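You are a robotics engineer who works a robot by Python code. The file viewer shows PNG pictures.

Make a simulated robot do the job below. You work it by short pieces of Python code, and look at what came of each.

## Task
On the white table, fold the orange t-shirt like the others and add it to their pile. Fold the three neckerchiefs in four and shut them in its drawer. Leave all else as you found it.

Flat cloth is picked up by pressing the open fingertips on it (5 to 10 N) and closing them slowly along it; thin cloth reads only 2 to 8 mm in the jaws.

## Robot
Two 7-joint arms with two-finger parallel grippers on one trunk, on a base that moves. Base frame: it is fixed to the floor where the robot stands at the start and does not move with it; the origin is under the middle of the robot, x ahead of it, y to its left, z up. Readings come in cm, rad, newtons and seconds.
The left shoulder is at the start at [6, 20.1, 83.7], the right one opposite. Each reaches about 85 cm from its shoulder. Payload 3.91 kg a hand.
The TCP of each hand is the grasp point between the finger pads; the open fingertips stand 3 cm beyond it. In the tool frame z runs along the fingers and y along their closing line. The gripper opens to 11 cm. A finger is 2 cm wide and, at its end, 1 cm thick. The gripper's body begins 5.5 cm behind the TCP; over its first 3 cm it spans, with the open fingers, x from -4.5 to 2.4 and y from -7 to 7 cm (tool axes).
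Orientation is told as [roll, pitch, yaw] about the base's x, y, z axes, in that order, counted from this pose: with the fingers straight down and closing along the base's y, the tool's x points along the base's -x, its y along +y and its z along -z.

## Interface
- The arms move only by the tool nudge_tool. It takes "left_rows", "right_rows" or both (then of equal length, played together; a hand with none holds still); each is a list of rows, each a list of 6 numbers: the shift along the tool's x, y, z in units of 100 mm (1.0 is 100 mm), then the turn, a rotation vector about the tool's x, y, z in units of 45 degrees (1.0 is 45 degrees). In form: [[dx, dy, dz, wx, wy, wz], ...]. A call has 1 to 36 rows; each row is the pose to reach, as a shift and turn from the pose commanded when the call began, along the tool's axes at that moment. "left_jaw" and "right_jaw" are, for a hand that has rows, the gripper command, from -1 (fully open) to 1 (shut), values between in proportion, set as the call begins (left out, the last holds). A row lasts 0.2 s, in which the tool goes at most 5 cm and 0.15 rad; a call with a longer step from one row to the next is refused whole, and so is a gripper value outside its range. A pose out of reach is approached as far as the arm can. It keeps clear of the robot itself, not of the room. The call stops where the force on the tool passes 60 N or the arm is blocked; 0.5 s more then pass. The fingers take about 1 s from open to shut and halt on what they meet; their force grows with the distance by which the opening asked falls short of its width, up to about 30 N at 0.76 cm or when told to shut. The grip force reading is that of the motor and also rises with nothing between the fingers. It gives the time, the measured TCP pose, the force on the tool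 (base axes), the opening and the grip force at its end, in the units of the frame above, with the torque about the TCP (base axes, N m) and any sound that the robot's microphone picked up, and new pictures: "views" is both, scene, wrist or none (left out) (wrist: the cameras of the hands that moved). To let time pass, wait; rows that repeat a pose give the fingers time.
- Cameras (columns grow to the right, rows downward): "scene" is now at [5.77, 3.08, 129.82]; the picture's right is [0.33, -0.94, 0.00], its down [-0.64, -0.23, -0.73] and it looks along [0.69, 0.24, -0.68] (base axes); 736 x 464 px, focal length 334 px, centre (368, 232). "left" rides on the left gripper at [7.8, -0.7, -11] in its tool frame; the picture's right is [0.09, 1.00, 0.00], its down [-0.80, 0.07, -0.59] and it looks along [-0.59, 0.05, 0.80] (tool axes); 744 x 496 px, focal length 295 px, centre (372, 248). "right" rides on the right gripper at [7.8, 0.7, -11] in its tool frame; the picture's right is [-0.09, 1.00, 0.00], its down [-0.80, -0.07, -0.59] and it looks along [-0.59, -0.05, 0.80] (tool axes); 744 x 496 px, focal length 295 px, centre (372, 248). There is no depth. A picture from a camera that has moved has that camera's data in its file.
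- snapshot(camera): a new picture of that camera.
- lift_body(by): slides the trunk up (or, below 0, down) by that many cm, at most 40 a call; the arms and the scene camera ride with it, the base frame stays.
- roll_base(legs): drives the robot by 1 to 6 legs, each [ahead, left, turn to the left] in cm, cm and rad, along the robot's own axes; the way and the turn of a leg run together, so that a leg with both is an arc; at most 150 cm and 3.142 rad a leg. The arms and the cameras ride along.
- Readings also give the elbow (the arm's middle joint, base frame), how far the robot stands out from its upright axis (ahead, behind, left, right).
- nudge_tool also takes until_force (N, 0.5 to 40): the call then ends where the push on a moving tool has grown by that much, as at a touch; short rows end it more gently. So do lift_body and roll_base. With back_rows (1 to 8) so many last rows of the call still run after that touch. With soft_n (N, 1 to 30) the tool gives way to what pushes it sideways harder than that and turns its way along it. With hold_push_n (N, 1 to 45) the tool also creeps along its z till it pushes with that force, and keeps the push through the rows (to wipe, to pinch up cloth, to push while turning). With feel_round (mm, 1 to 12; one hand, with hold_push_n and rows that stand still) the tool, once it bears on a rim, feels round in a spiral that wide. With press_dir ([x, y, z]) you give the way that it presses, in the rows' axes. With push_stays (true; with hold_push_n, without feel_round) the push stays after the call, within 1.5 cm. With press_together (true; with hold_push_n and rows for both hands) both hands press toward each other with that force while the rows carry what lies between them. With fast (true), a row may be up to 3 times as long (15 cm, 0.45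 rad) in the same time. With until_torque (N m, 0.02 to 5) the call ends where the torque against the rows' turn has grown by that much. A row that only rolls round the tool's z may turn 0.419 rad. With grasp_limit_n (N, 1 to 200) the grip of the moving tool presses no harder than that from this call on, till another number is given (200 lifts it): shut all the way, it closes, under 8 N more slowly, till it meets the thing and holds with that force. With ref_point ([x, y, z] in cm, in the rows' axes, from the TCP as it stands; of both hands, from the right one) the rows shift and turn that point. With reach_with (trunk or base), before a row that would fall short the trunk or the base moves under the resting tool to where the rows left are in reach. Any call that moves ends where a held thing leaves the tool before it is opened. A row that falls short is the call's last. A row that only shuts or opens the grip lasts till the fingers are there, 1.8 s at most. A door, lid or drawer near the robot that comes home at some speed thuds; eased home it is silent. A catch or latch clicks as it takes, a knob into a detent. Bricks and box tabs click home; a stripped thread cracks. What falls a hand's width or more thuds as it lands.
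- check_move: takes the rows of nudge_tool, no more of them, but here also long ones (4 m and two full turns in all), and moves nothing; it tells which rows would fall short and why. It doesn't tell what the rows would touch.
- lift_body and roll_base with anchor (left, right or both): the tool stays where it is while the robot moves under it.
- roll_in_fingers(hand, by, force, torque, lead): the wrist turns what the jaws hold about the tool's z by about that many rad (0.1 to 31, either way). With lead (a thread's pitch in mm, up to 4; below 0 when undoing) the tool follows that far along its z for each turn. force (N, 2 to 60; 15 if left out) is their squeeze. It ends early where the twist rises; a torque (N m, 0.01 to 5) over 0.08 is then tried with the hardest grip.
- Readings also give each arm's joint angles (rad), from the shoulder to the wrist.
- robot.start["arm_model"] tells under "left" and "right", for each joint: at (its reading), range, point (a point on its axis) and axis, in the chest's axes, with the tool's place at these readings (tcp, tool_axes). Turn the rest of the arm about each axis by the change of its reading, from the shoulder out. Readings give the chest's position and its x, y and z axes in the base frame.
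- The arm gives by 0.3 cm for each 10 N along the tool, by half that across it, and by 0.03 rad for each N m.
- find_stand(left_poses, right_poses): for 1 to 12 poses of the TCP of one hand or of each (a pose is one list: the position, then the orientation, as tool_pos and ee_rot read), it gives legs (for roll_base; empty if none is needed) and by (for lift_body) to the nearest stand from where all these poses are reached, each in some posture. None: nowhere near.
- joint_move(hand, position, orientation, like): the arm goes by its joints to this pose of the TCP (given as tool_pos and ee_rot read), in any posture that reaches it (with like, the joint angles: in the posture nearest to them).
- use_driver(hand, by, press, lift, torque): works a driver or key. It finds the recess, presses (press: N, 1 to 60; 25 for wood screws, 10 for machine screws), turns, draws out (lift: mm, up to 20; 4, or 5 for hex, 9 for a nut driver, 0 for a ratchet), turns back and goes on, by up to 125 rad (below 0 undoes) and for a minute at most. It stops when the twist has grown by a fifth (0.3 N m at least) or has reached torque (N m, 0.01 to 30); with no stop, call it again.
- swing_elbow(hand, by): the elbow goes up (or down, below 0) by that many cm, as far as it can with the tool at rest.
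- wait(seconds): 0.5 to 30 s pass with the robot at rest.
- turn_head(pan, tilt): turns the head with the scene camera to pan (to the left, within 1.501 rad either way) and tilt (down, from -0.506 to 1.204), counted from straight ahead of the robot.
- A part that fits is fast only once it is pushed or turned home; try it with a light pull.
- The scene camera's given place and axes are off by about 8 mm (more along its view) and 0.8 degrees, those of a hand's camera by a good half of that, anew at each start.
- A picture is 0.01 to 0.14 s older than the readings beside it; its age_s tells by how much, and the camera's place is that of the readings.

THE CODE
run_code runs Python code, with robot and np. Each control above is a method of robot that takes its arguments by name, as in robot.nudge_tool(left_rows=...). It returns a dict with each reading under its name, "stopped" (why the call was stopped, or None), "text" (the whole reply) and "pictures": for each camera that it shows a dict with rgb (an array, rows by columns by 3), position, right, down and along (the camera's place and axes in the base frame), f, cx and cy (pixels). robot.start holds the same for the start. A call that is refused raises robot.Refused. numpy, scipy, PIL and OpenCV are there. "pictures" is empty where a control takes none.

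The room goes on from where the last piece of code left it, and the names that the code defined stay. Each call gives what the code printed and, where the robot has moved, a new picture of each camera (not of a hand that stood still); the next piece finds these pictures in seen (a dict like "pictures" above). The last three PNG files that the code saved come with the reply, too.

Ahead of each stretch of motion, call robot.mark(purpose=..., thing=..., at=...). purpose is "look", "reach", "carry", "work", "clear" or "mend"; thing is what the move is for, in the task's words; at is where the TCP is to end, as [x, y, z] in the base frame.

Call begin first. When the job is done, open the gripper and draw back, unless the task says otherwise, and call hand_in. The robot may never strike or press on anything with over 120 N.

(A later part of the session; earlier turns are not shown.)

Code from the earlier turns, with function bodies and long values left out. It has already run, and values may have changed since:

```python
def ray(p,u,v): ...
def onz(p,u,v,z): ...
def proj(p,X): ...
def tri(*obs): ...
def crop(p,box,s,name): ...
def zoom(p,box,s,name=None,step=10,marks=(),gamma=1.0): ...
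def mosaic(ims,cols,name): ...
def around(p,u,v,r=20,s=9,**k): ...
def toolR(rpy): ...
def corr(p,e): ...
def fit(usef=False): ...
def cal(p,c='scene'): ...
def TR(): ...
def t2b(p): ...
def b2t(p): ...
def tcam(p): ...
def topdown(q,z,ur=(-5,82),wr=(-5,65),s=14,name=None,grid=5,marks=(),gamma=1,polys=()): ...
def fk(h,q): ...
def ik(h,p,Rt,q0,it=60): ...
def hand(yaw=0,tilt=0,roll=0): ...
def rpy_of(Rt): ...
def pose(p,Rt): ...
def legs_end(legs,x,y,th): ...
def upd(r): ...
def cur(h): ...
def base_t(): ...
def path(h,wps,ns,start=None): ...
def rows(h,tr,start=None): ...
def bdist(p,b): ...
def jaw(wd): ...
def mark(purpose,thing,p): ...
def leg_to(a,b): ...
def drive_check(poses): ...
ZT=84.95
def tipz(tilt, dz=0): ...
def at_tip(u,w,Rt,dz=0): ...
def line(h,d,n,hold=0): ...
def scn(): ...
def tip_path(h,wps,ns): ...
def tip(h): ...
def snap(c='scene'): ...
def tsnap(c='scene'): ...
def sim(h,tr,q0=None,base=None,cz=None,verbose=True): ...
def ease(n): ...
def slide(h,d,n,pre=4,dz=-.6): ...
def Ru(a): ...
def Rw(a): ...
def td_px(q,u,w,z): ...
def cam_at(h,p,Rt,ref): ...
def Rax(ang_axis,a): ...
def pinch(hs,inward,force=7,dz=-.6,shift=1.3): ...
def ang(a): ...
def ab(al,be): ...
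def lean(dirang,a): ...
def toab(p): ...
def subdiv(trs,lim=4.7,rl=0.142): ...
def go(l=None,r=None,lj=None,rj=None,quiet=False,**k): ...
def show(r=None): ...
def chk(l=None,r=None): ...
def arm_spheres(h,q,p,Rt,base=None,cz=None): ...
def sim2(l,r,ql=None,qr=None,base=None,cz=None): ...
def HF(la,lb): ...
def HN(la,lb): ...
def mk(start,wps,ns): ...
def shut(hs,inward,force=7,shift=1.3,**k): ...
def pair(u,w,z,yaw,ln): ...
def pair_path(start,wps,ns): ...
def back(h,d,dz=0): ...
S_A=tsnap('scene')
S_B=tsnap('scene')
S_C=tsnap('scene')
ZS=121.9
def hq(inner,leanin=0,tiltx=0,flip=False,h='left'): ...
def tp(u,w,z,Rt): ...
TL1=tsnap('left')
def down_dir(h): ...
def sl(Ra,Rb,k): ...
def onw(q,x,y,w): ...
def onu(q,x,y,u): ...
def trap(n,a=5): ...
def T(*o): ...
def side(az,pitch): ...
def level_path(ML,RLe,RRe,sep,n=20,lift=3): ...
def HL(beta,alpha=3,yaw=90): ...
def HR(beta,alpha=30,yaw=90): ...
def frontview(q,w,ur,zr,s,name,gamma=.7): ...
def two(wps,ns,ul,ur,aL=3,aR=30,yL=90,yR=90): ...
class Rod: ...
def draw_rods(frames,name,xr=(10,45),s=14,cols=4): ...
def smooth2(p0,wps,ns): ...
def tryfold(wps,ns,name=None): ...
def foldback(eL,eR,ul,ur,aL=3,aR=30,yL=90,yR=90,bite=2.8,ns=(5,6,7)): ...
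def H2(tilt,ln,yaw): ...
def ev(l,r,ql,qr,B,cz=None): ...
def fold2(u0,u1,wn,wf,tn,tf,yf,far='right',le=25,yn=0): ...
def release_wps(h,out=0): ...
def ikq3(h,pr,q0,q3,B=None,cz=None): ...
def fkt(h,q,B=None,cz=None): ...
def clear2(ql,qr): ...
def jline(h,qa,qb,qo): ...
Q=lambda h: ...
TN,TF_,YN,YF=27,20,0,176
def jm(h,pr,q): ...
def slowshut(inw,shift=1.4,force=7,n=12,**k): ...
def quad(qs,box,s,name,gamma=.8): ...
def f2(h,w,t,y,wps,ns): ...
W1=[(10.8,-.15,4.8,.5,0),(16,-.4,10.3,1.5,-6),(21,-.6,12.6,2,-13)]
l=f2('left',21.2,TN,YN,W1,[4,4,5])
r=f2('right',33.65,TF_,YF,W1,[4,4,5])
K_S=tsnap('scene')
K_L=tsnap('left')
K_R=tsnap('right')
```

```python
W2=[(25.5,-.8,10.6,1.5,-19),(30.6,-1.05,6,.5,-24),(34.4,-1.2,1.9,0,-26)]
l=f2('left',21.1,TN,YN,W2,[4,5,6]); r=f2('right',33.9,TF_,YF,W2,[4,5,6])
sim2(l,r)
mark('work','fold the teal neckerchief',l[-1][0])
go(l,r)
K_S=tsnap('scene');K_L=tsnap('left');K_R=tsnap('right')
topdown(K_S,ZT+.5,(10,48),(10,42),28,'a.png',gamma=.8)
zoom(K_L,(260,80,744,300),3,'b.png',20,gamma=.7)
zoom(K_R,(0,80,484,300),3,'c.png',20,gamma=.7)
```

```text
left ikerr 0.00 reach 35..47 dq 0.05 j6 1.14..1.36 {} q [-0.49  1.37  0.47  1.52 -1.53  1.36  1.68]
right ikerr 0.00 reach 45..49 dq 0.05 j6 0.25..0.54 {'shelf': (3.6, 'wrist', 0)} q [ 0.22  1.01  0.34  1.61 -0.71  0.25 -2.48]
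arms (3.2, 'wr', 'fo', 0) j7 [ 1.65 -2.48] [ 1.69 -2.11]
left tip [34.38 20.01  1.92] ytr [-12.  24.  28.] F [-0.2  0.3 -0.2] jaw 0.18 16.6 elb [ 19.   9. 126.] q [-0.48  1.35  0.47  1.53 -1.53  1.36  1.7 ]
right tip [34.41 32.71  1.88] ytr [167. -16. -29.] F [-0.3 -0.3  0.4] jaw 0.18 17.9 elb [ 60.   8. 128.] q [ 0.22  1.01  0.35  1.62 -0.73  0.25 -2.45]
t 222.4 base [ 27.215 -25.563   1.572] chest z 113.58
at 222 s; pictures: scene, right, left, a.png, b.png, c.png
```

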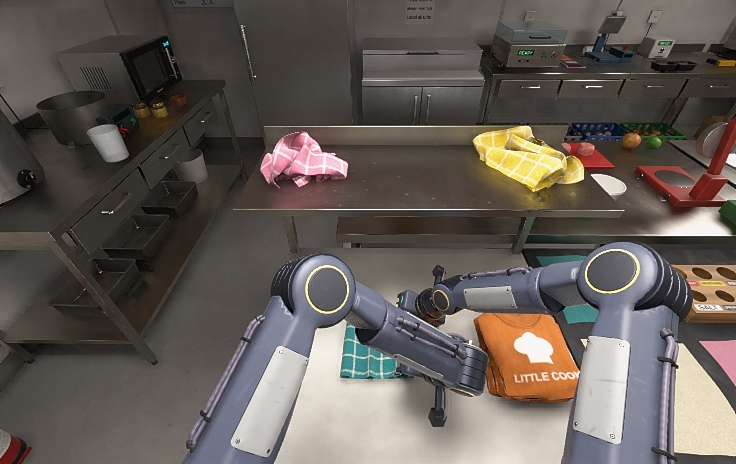

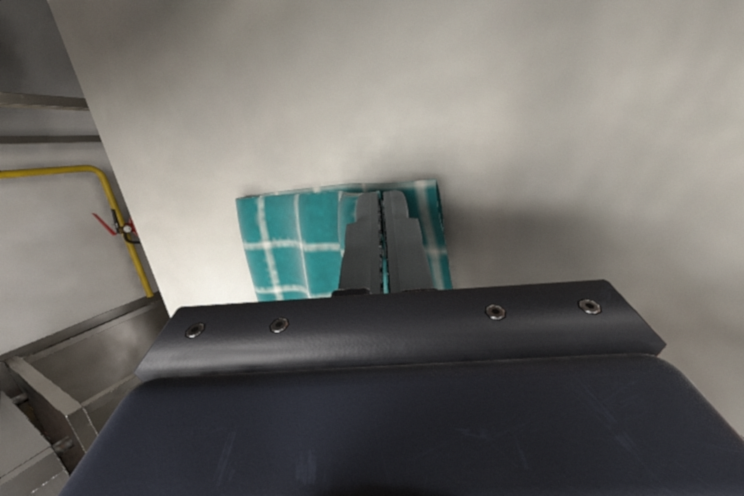

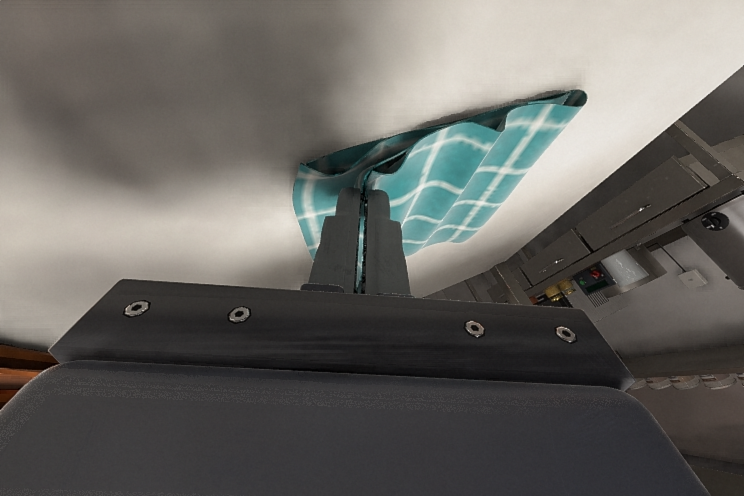

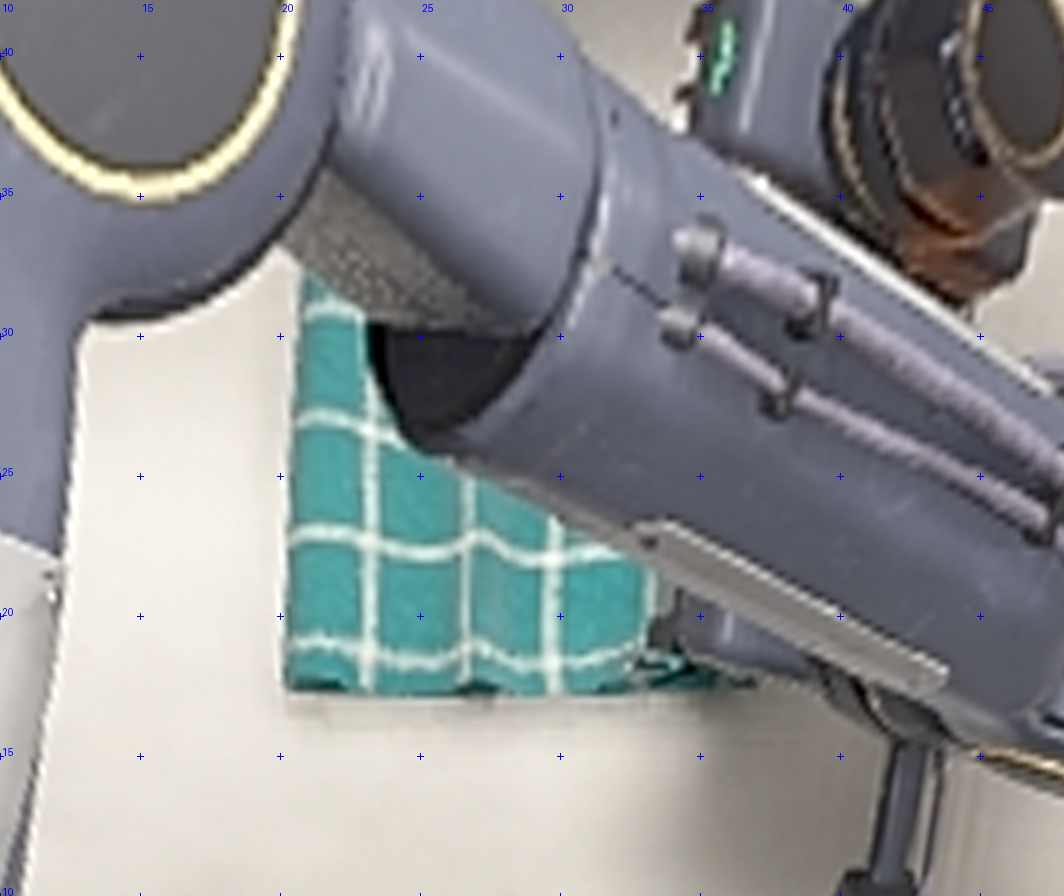

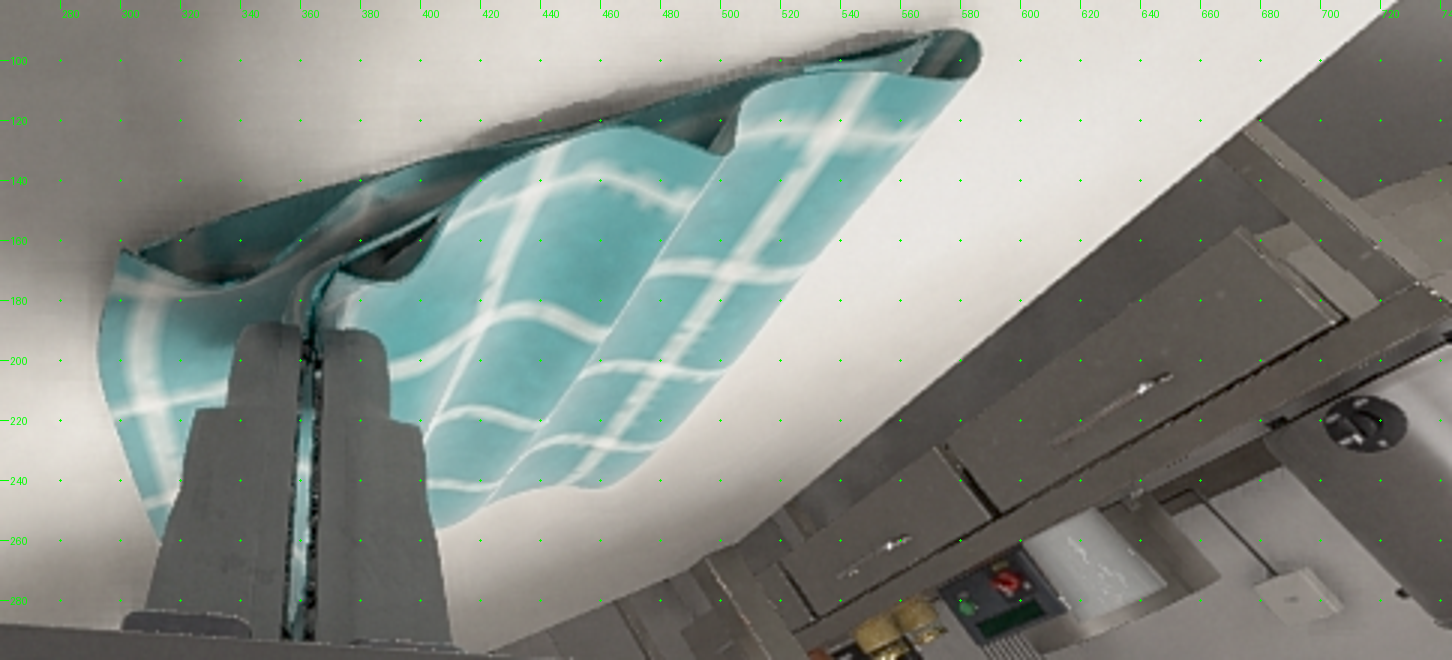

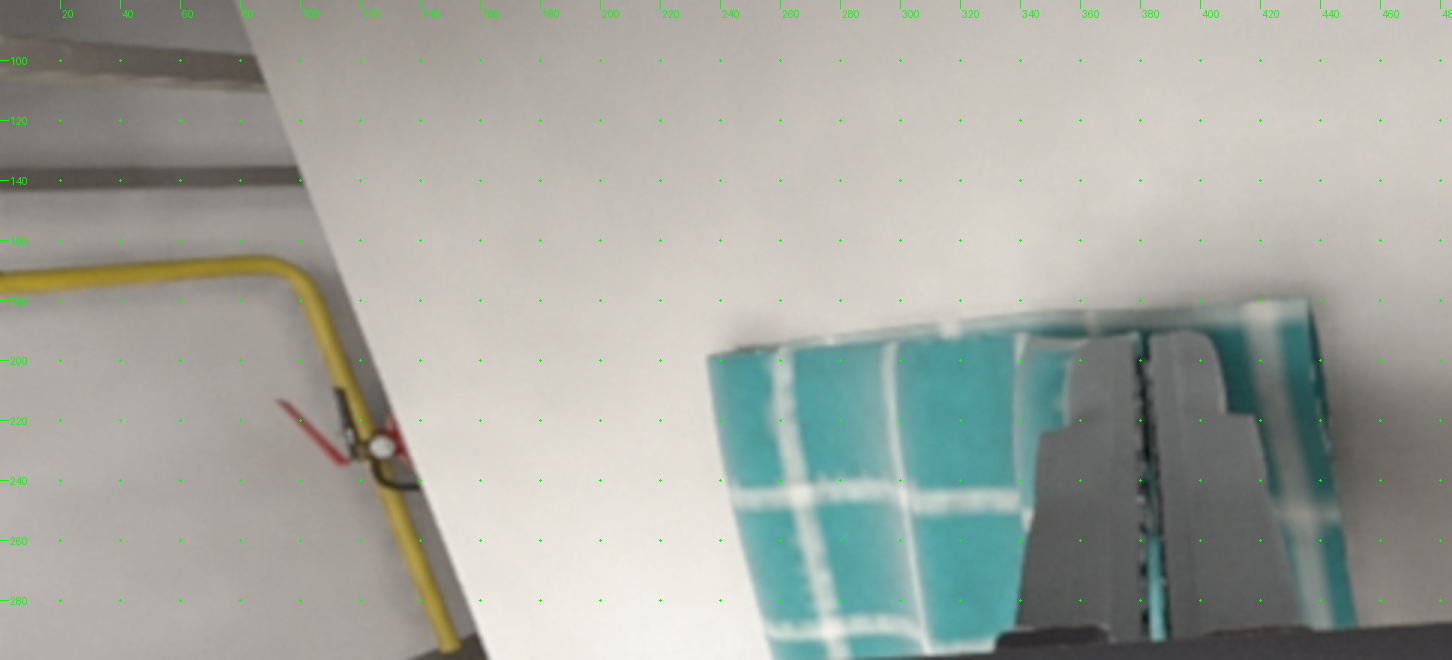

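```python
def rel2(h,t,y):
    u,w,z=tip(h); return tip_path(h,[(u+.4,w,z+.35,H2(t,-26,y)),(u+1.6,w,z+.45,H2(t,-26,y)),(u+4.3,w,z+1.0,H2(t,-22,y)),(u+5.5,w-.5,z+5,H2(t,-10,y))],[2,2,3,4])
l=rel2('left',TN,YN); r=rel2('right',TF_,YF)
sim2(l,r)
mark('clear','teal neckerchief',l[-1][0])
go(l,r,lj=jaw(1.6),rj=jaw(1.6))
K_S=tsnap('scene');K_L=tsnap('left');K_R=tsnap('right')
topdown(K_L,ZT+.7,(16,42),(13,38),36,'b.png',grid=2,gamma=.8)
topdown(K_R,ZT+.7,(16,42),(13,38),36,'c.png',grid=2,gamma=.8)
```

```text
left ikerr 0.00 reach 46..49 dq 0.04 j6 1.24..1.39 {} q [-0.46  1.25  0.6   1.56 -1.51  1.24  1.75]
right ikerr 0.00 reach 44..45 dq 0.06 j6 0.26..0.44 {} q [ 0.05  0.82  0.18  1.66 -0.81  0.44 -2.35]
arms (3.2, 'wr', 'fo', 10) j7 [ 1.66 -2.51] [ 1.75 -2.35]
left tip [39.92 19.48  6.89] ytr [-5. 26. 12.] F [ 0.3 -0.7 -0.6] jaw 1.59 0.1 elb [ 17.   9. 129.] q [-0.46  1.24  0.6   1.57 -1.51  1.25  1.75]
right tip [39.95 32.23  6.86] ytr [172. -19. -12.] F [-0.4  0.3  0.2] jaw 1.59 0.1 elb [ 56.   5. 135.] q [ 0.04  0.82  0.18  1.66 -0.82  0.44 -2.33]
t 225.1 base [ 27.215 -25.563   1.572] chest z 113.66
at 225 s; pictures: scene, right, left, b.png, c.png
```

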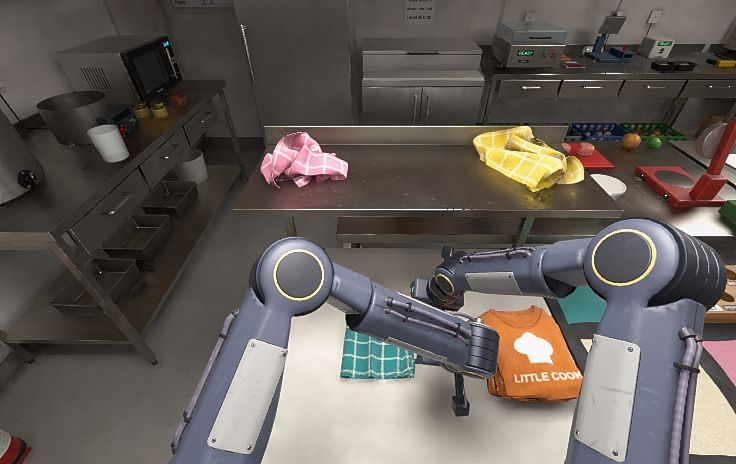

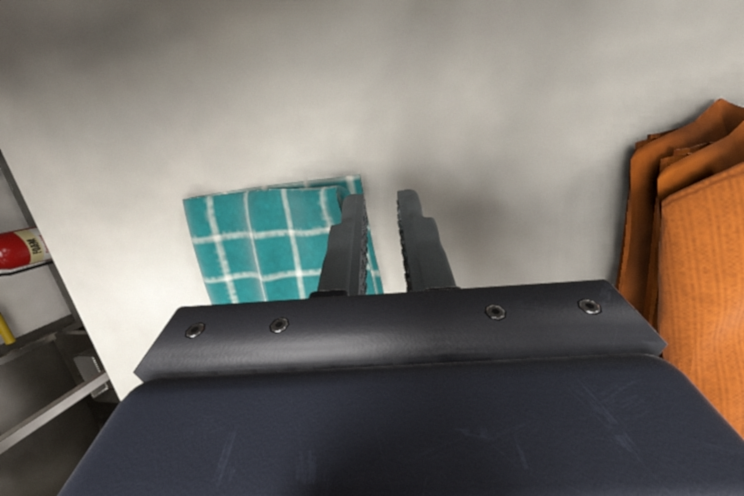

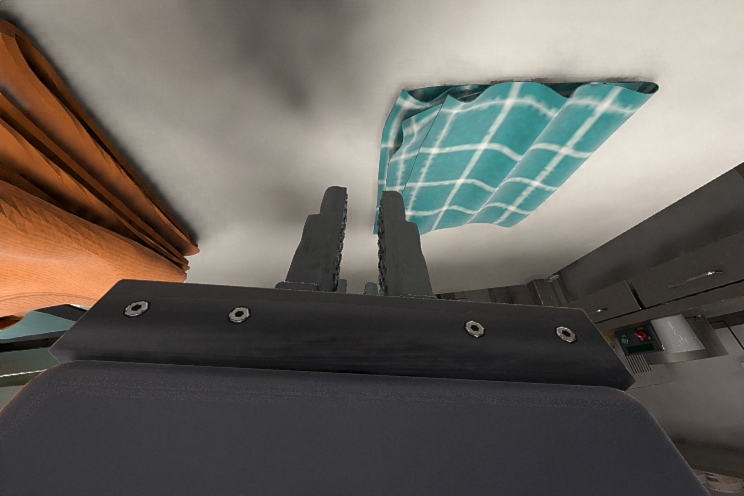

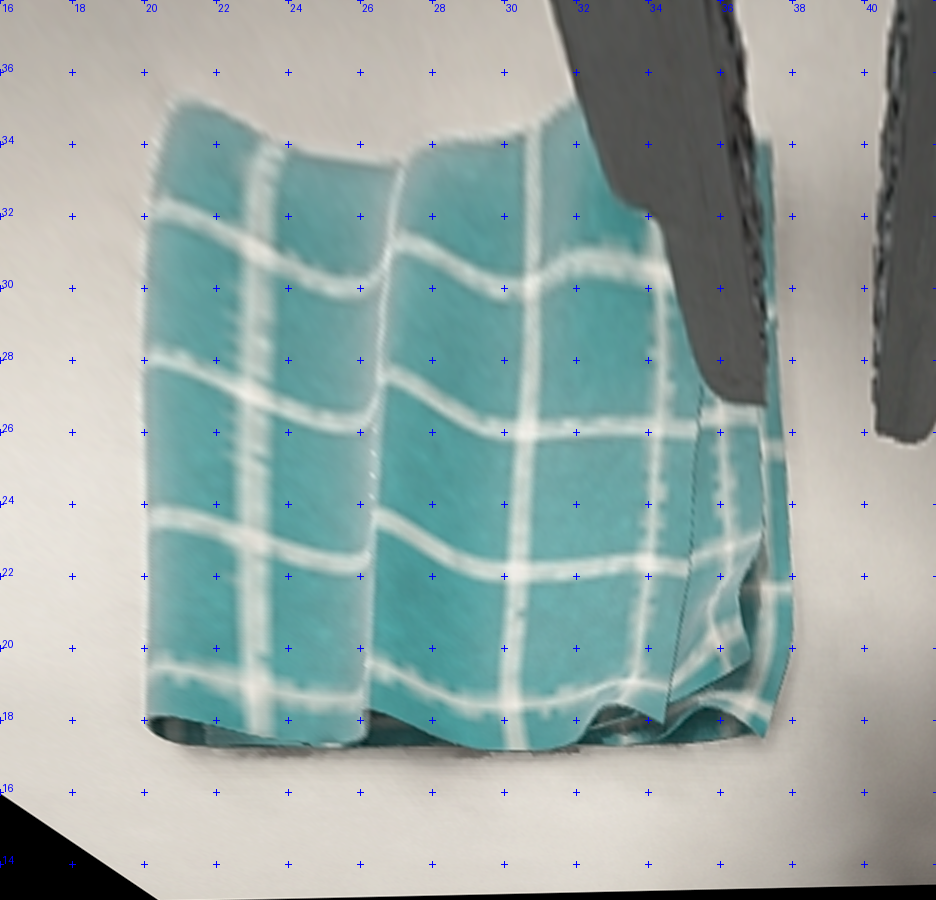

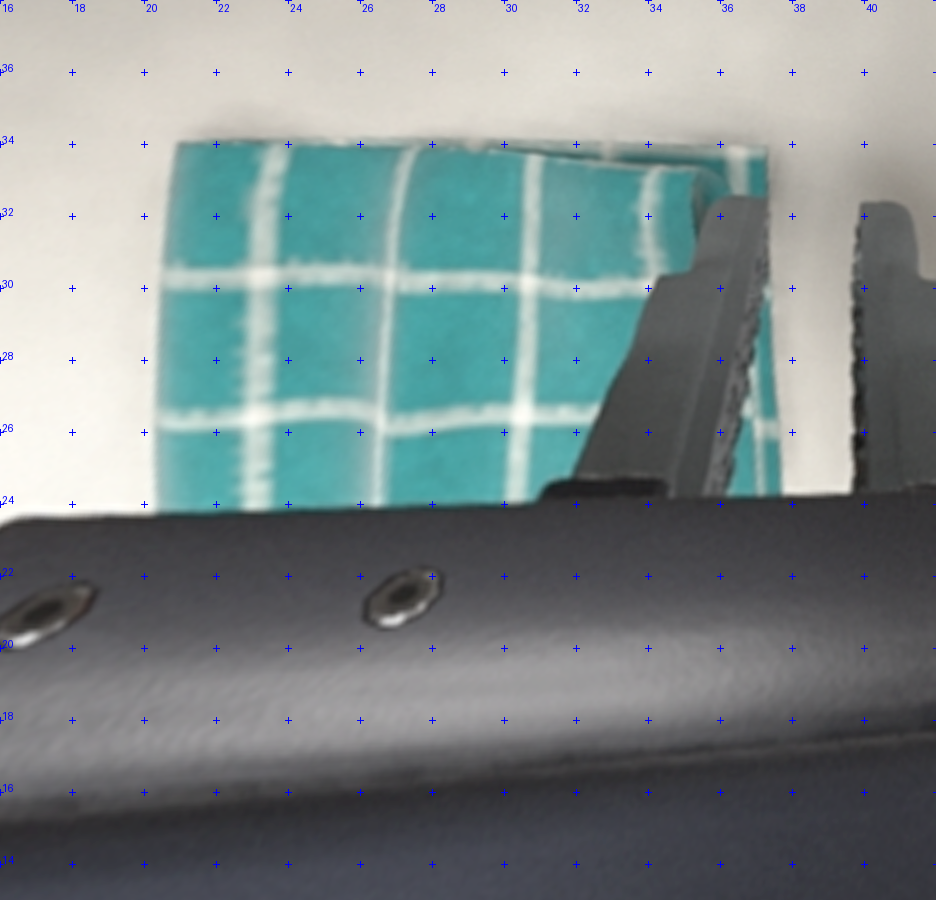

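```python
S_D=tsnap('scene')
def rot180(q,box,s,gamma=.8): return zoom(q,box,s,None,10,gamma=gamma)
zoom(S_D,(250,120,360,200),12,'a.png',10,gamma=.9)
zoom(TL1,(340,190,560,310),6.5,'b.png',10,gamma=1.2)
zoom(S_D,(465,115,595,205),11,'c.png',10,gamma=1.2)
```

```text
at 225 s; pictures: a.png, b.png, c.png
```

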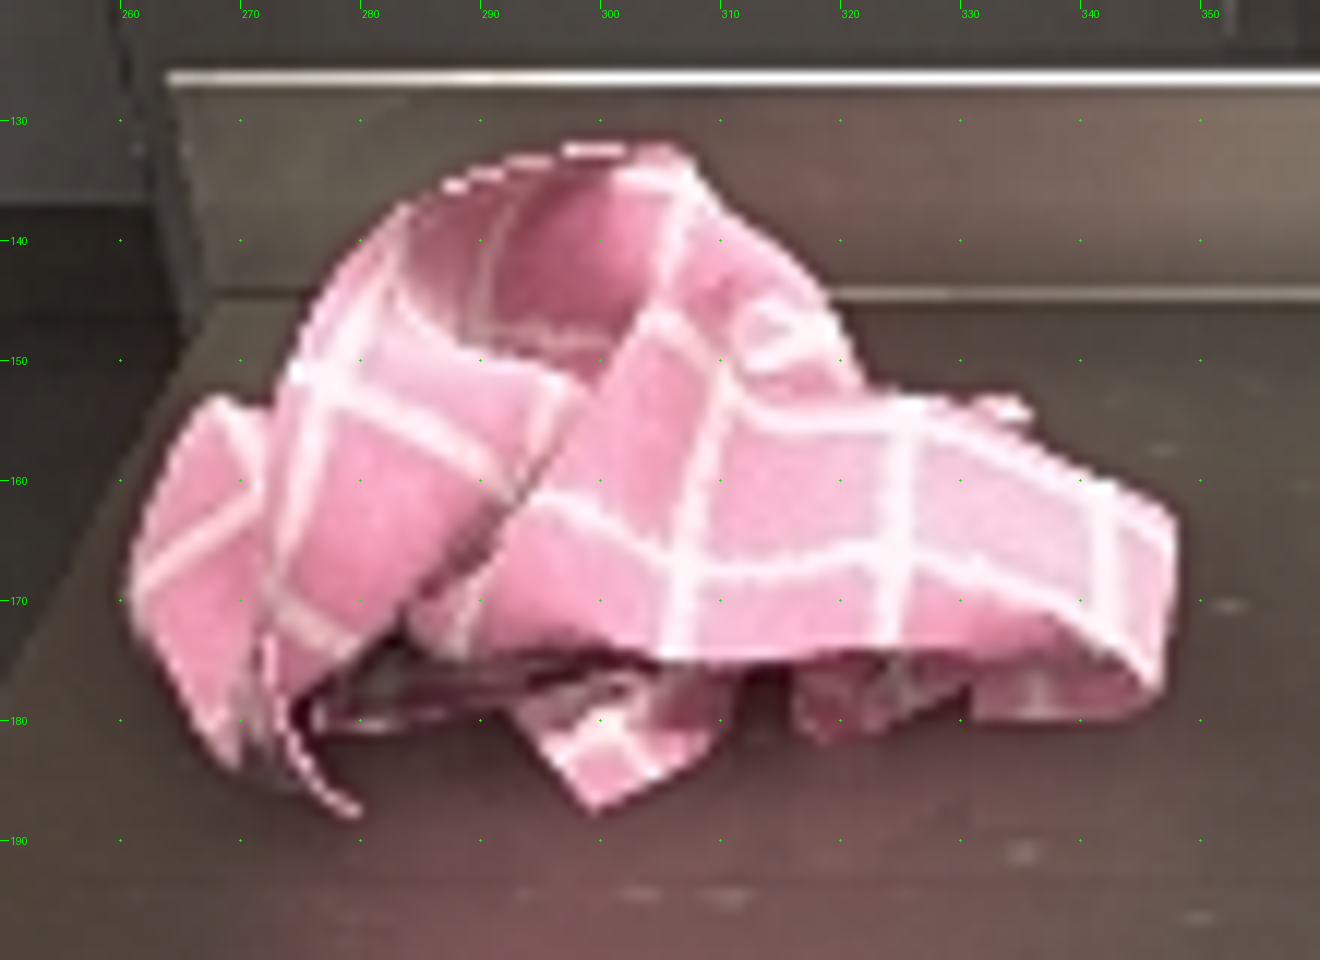

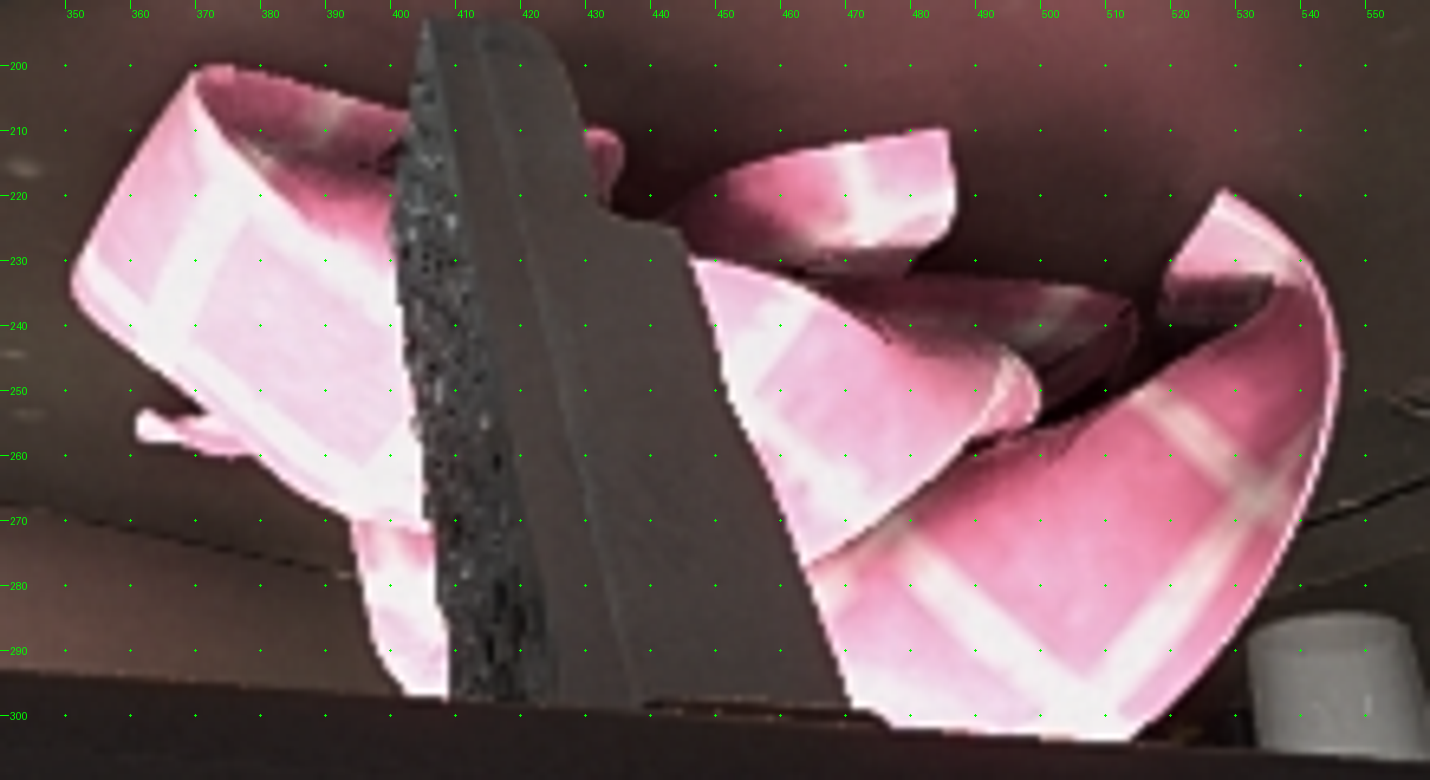

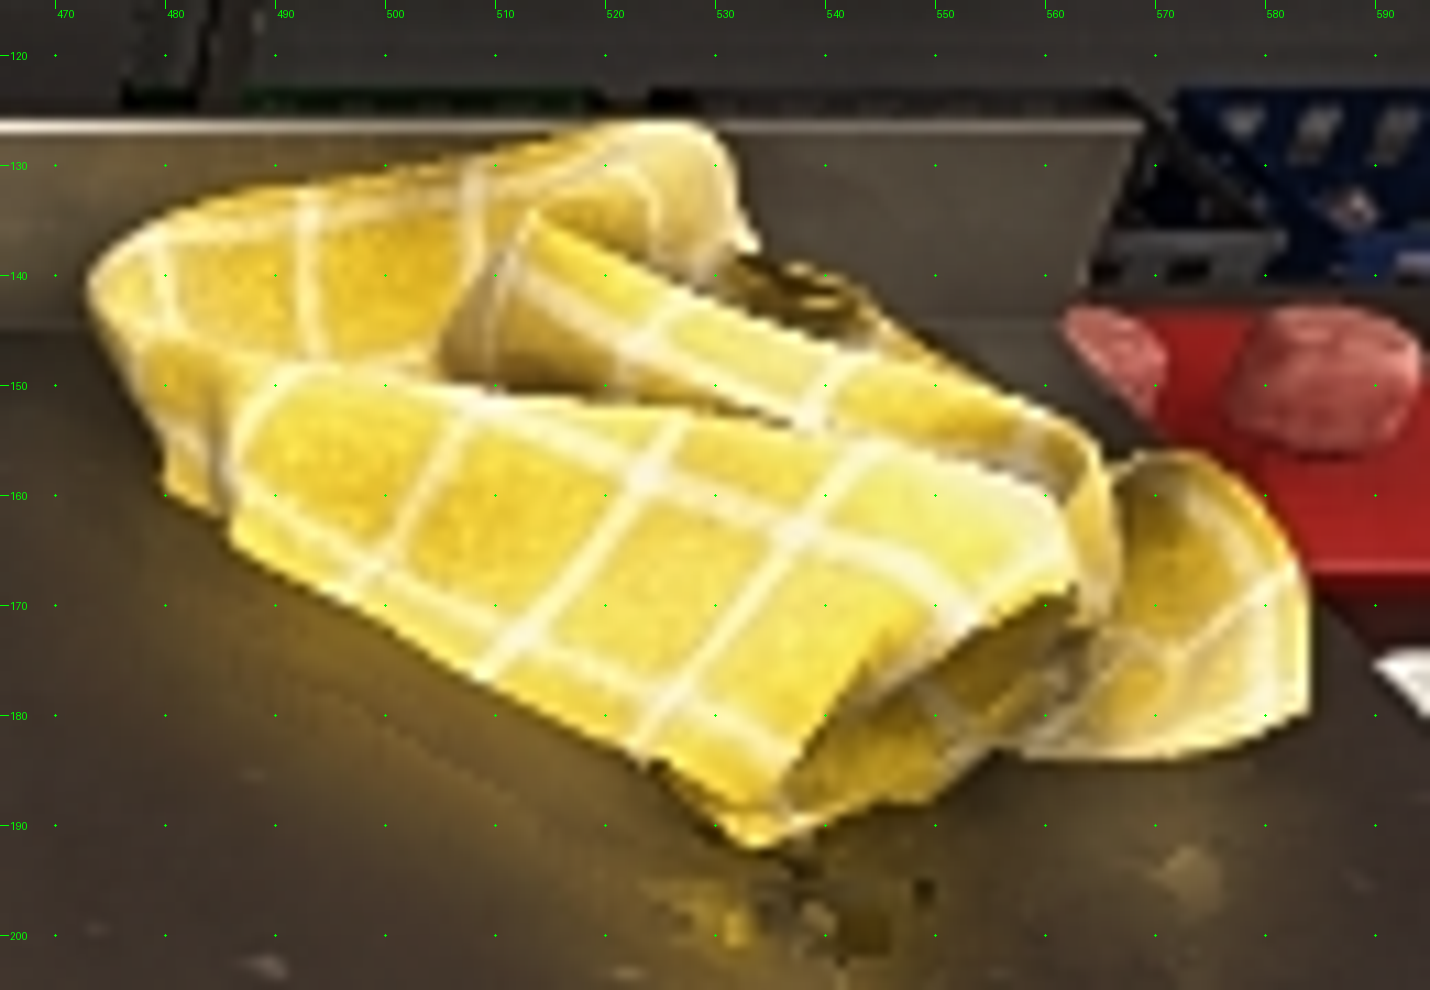

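```python
P1=T((S_D,280,188),(S_C,254.5,186.7),(S_A,88,93.5),(TL1,528,219))
T((S_D,272.5,169.5),(S_A,74,70),(S_B,121,160),(TL1,533,268))
T((S_D,277,152),(S_A,79,51),(S_C,251,150),(S_B,125.5,142.5),(TL1,508,300))
print('edge');T((S_D,274,181),(S_A,79,86),(TL1,540,231))
T((S_D,272.3,175),(S_A,73,78),(TL1,546,246))
print('P2');P2=T((S_D,299.5,187.5),(S_C,274.5,186),(S_A,112,94),(TL1,485.5,209.5))
print('tab');T((S_D,335.5,154.5),(S_C,314,154),(S_A,180,71.5),(S_B,206,146),(TL1,361,255))
print('bottom');T((S_D,269.5,184),(TL1,518,237)); T((S_D,276,181),(TL1,514,238))
zoom(S_A,(62,30,130,100),14,'a.png',10)
zoom(S_C,(232,125,300,195),14,'b.png',10)
```

```text
[  7.91  40.06 122.31] [[-0.1, -0.0], [0.1, -0.1], [0.4, 0.2], [0.7, 0.1]]
[  6.73  41.16 126.16] [[-0.5, -0.3], [0.4, -0.0], [0.8, -1.0], [2.7, -2.6]]
[  7.62  43.62 128.86] [[-0.5, -0.3], [0.9, -0.6], [-0.1, 0.5], [0.9, -0.1], [2.6, -0.2]]
edge
[  7.04  39.94 123.72] [[0.4, 1.5], [0.1, -0.0], [-0.1, 3.7]]
[  6.97  39.73 125.24] [[0.1, 1.7], [0.3, -0.4], [-0.3, 3.4]]
P2
[ 11.88  40.84 121.99] [[-0.0, -0.2], [-0.1, 0.0], [0.7, -0.0], [1.1, -0.6]]
tab
[ 18.35  55.51 122.15] [[0.2, -0.2], [0.0, -0.4], [0.2, -0.1], [-0.0, 0.5], [0.9, -0.2]]
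bottom
[  4.26  44.56 120.77] [[-0.3, -1.2], [0.3, -2.5]]
[  6.28  43.35 122.14] [[-0.1, -0.6], [0.1, -1.3]]
at 225 s; pictures: a.png, b.png
```

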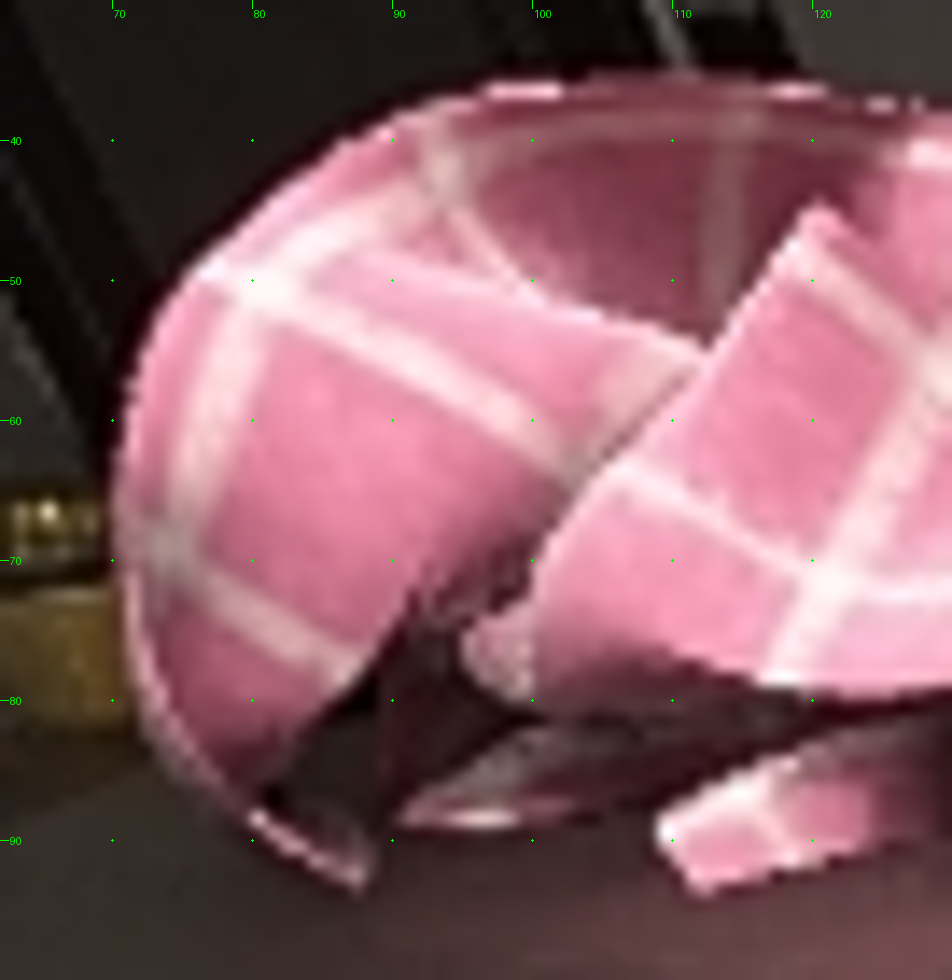

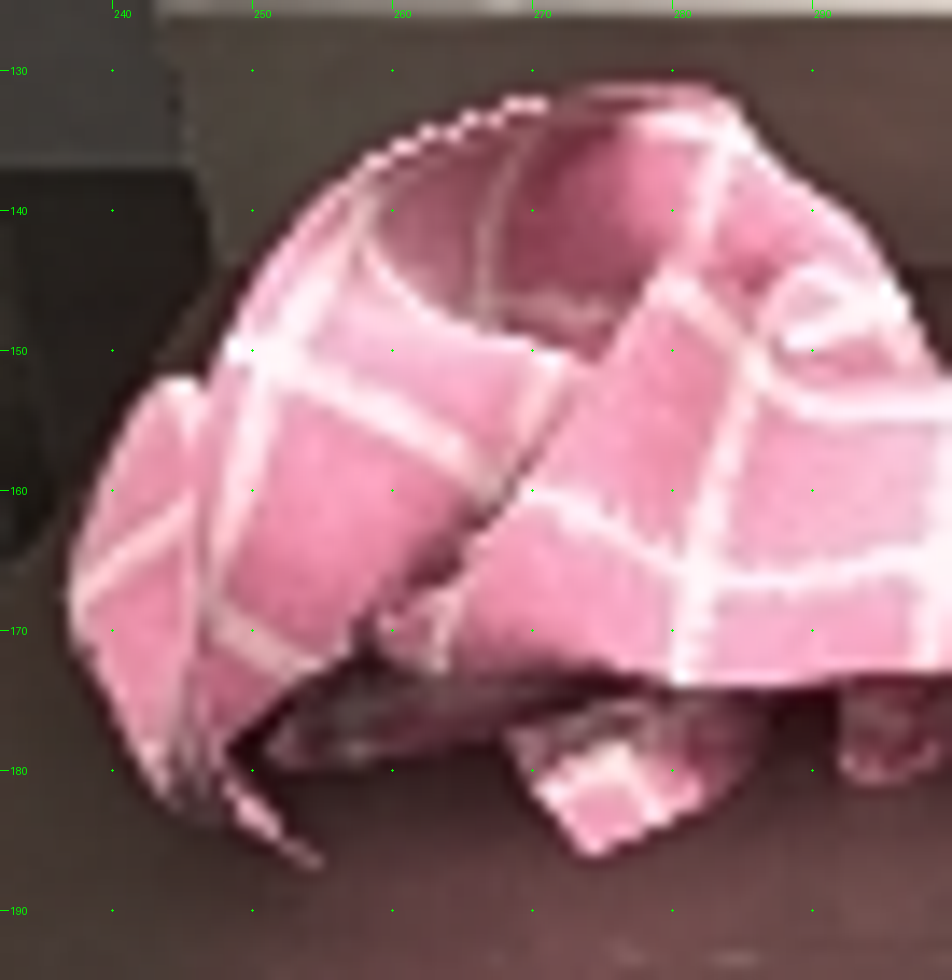

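```python
RLs=hand(0,48)
R0l=cur('left')[1]
l=path('left',[tp(27,14,ZT+15,sl(R0l,RLs,.2)),tp(13,17,ZT+34,sl(R0l,RLs,.6)),tp(8,26,ZS+8,RLs),tp(7.5,33.5,ZS+7,RLs)],[6,7,5,4])
RRs=H2(20,0,176)
r=tip_path('right',[(38.5,31.5,7,H2(20,-6,176)),(30,27,5.5,RRs),(29,26.3,1.7,RRs)],[5,9,8])
sim2(l,r); print(robot.check_move(left_rows=rows('left',l),right_rows=rows('right',r))['text'])
```

```text
left ikerr 0.00 reach 29..47 dq 0.19 j6 0.82..1.24 {} q [ 0.29  0.24  0.73  1.51 -0.92  0.87  0.62]
right ikerr 0.00 reach 42..44 dq 0.05 j6 0.39..0.48 {} q [-0.5   1.03 -0.14  1.72 -1.02  0.39 -1.75]
arms (4.8, 'wr', 'fo', 0) j7 [ 0.57 -2.33] [ 1.91 -1.75]
every row is in reach
at 225 s; pictures: scene
```

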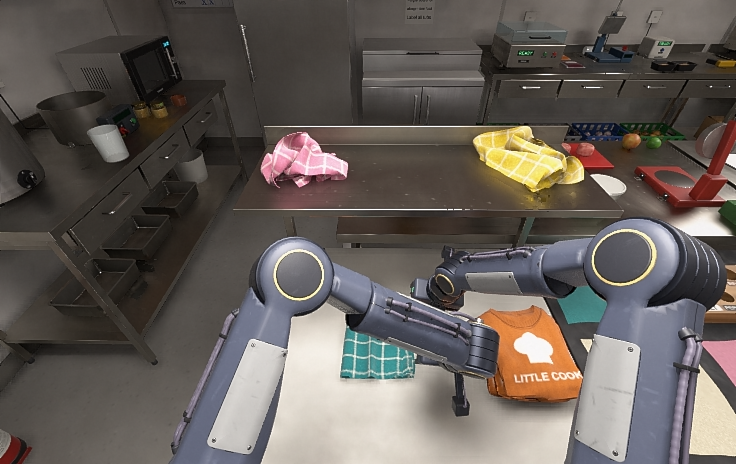

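```python
mark('reach','pink neckerchief',l[-1][0])
go(l,r,lj=jaw(3.0),rj=jaw(8),quiet=True,grasp_limit_n=20)
PL1=tsnap('left')
mark('carry','teal neckerchief',cur('right')[0]+[14.3,2.2,-1])
go(None,slide('right',[14.3,2.2,0],12,pre=4,dz=-.9),hold_push_n=4,press_dir=down_dir('right'))
zoom(PL1,(220,40,560,300),4.2,'a.png',20,gamma=1.1)
```

```text
left tip [ 7.43 33.48 43.91] ytr [-0. 48. -0.] F [-0.3 -0.5 -0.3] jaw 3.0 0.1 elb [ -5. -13. 144.] q [ 0.22  0.22  0.63  1.52 -0.87  0.84  0.58]
right tip [43.07 28.52  0.67] ytr [176. -20.  -1.] F [-1.4  0.2  4.2] jaw 7.96 0.0 elb [ 50.   6. 135.] q [-0.2   0.92 -0.18  1.78 -1.09  0.27 -2.  ]
t 234.3 base [ 27.215 -25.563   1.572] chest z 113.62
at 234 s; pictures: scene, right, left, a.png
```

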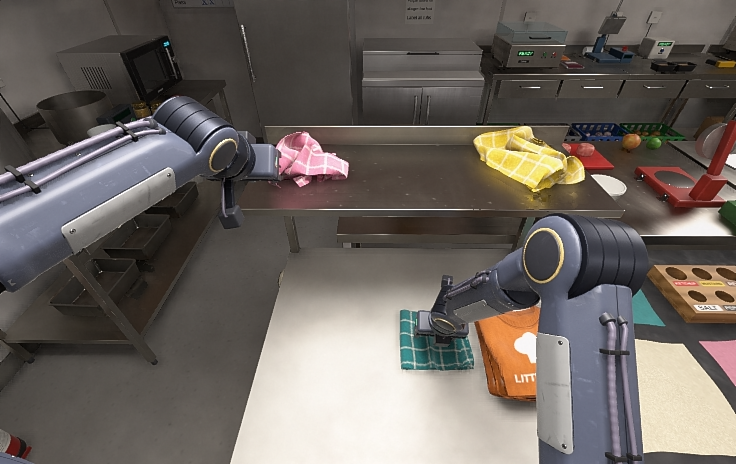

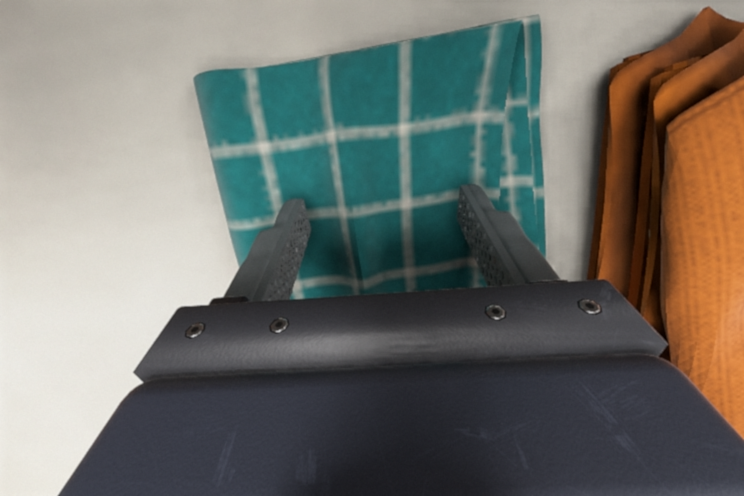

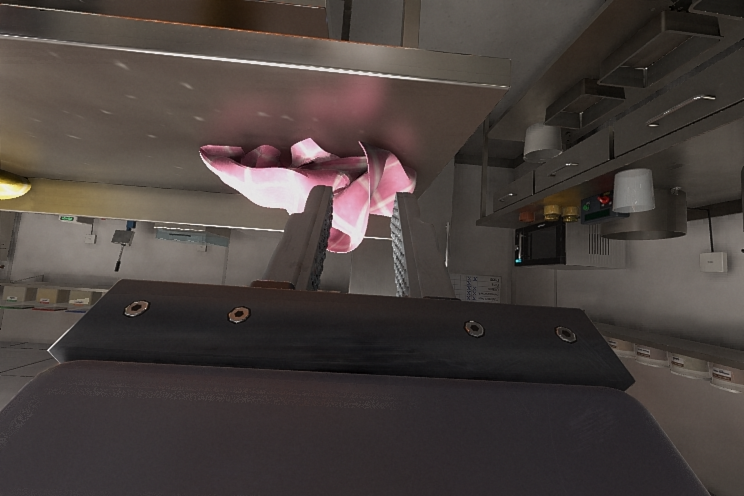

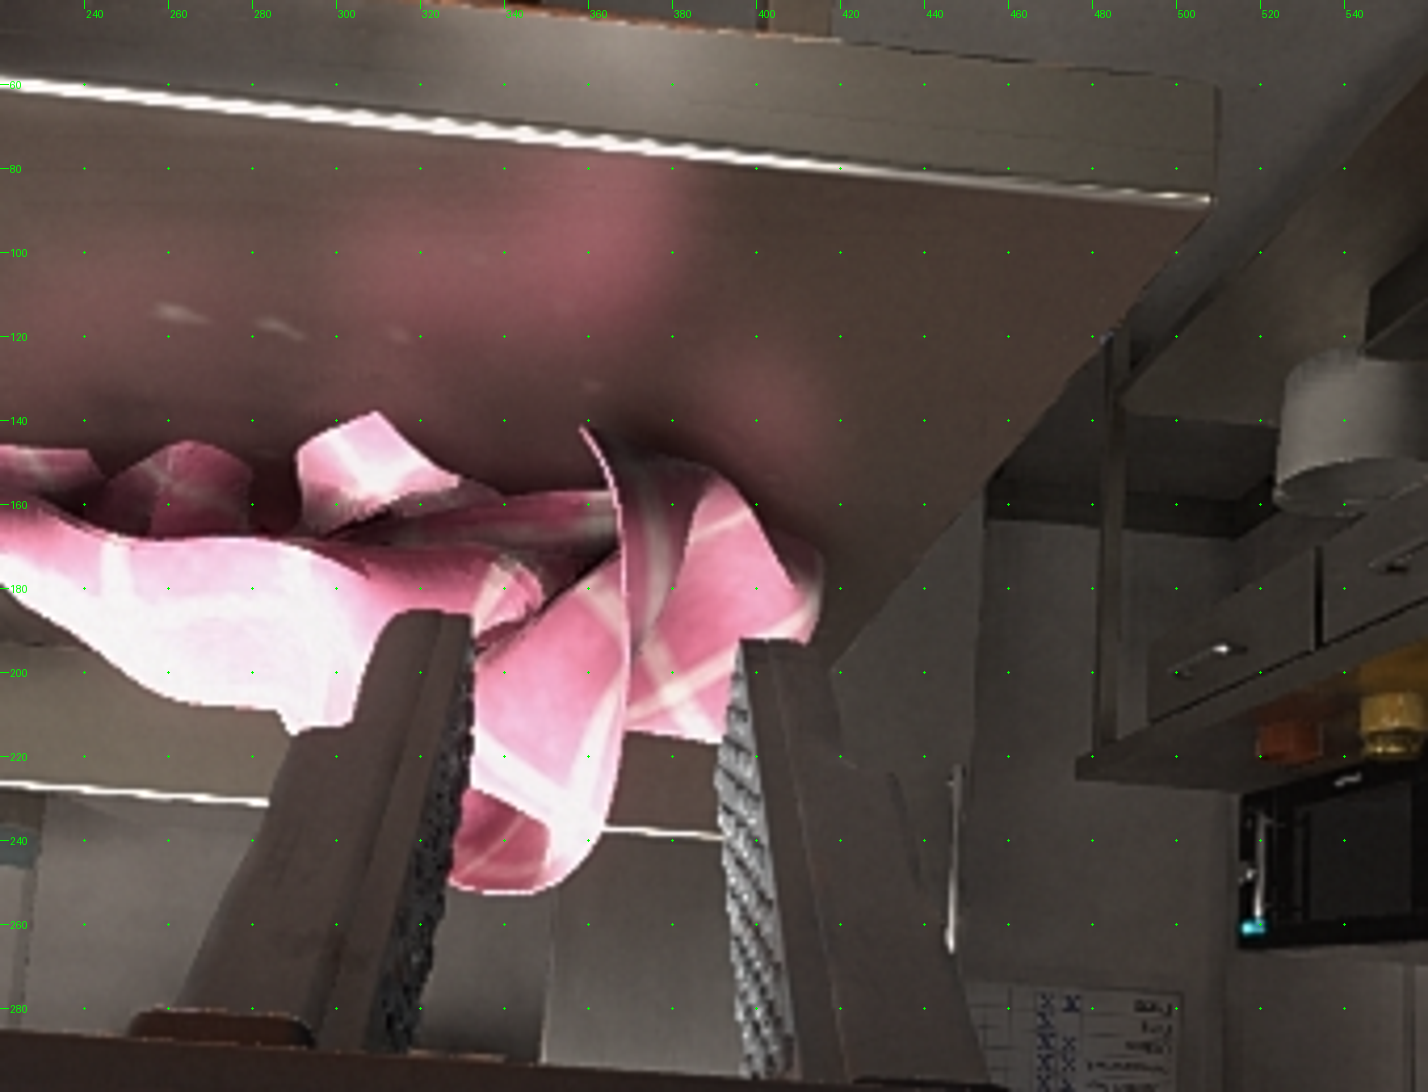

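```python
PL1=tsnap('left')
rgb=PL1['rgb']
im=zoom(PL1,(330,125,430,260),9,None,10,gamma=.6); im.save('a.png')
P1=T((S_D,280,188),(S_C,254.5,186.7),(S_A,88,93.5),(TL1,528,219),(PL1,358,141.5))
# edge: sample rays of the edge in PL1, match with TL1's edge curve
eT=np.array([(528,219),(535,224.5),(540,230),(544,238),(545.5,246),(544.5,256),(541,267),(537,277),(530,288),(521,298)],float)
eP=np.array([(358,141.5),(362,147),(365.5,155),(367.5,165),(368.5,178),(369.5,192),(369,205),(367.5,220),(364,236),(359,246)],float)
from scipy.interpolate import interp1d
dense=interp1d(np.arange(10),eP,axis=0)(np.linspace(0,9,200))
for p in eT:
    es=[np.abs(np.array(tri((TL1,*p),(PL1,*d))[1])).sum() for d in dense]; d=dense[int(np.argmin(es))]; print(p,d.round(0),tri((TL1,*p),(PL1,*d))[0].round(2),round(min(es),1))
for a,b in(((518,237),(386,151)),((518,237),(376,149)),((519,232),(372,148))): T((TL1,*a),(PL1,*b))
for u in (5,6,7): print([onu(PL1,*p,u).round(1) for p in((376,149),(388,152))])
print([onz(PL1,*p,122.05).round(1) for p in((366,147),(376,149),(388,152),(414,171))],[onz(TL1,*p,122.05).round(1) for p in((523,226),(519,233),(518,239))])
```

```text
[  8.15  39.77 122.52] [[0.6, -0.1], [0.7, -0.1], [0.1, -0.5], [1.7, -0.1], [2.4, -1.1]]
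[528. 219.] [358. 142.] [  8.33  39.8  122.58] 0.6
[535.  224.5] [362. 148.] [  7.97  39.51 123.18] 0.0
[540. 230.] [365. 154.] [  7.72  39.33 123.73] 0.2
[544. 238.] [367. 164.] [  7.51  39.27 124.49] 0.0
[545.5 246. ] [368. 174.] [  7.4   39.37 125.18] 0.0
[544.5 256. ] [369. 186.] [  7.27  39.74 125.93] 0.0
[541. 267.] [369. 198.] [  7.17  40.33 126.7 ] 0.2
[537. 277.] [369. 209.] [  7.15  40.9  127.42] 0.0
[530. 288.] [367. 221.] [  7.16  41.77 128.16] 0.0
[521. 298.] [365. 231.] [  7.25  42.78 128.83] 0.0
[  5.86  43.24 121.86] [[-0.1, -2.2], [0.4, 2.6]]
[  6.74  42.45 122.28] [[-0.1, -3.9], [0.8, 4.7]]
[  7.13  41.93 122.27] [[-0.1, -2.2], [0.5, 2.6]]
[array([  5. ,  85.2, 102.9]), array([  5. ,  51.8, 117.9])]
[array([  6. ,  61.9, 113.3]), array([  6. ,  40.2, 123. ])]
[array([  7. ,  38.5, 123.6]), array([  7. ,  28.5, 128.1])]
[array([  7.7,  41.9, 122. ]), array([  6.8,  42.1, 122. ]), array([  5.8,  42.4, 122. ]), array([  2.8,  46.3, 122. ])] [array([  7. ,  41.5, 122. ]), array([  6.3,  42.7, 122. ]), array([  5.5,  43.6, 122. ])]
at 234 s; pictures: a.png
```

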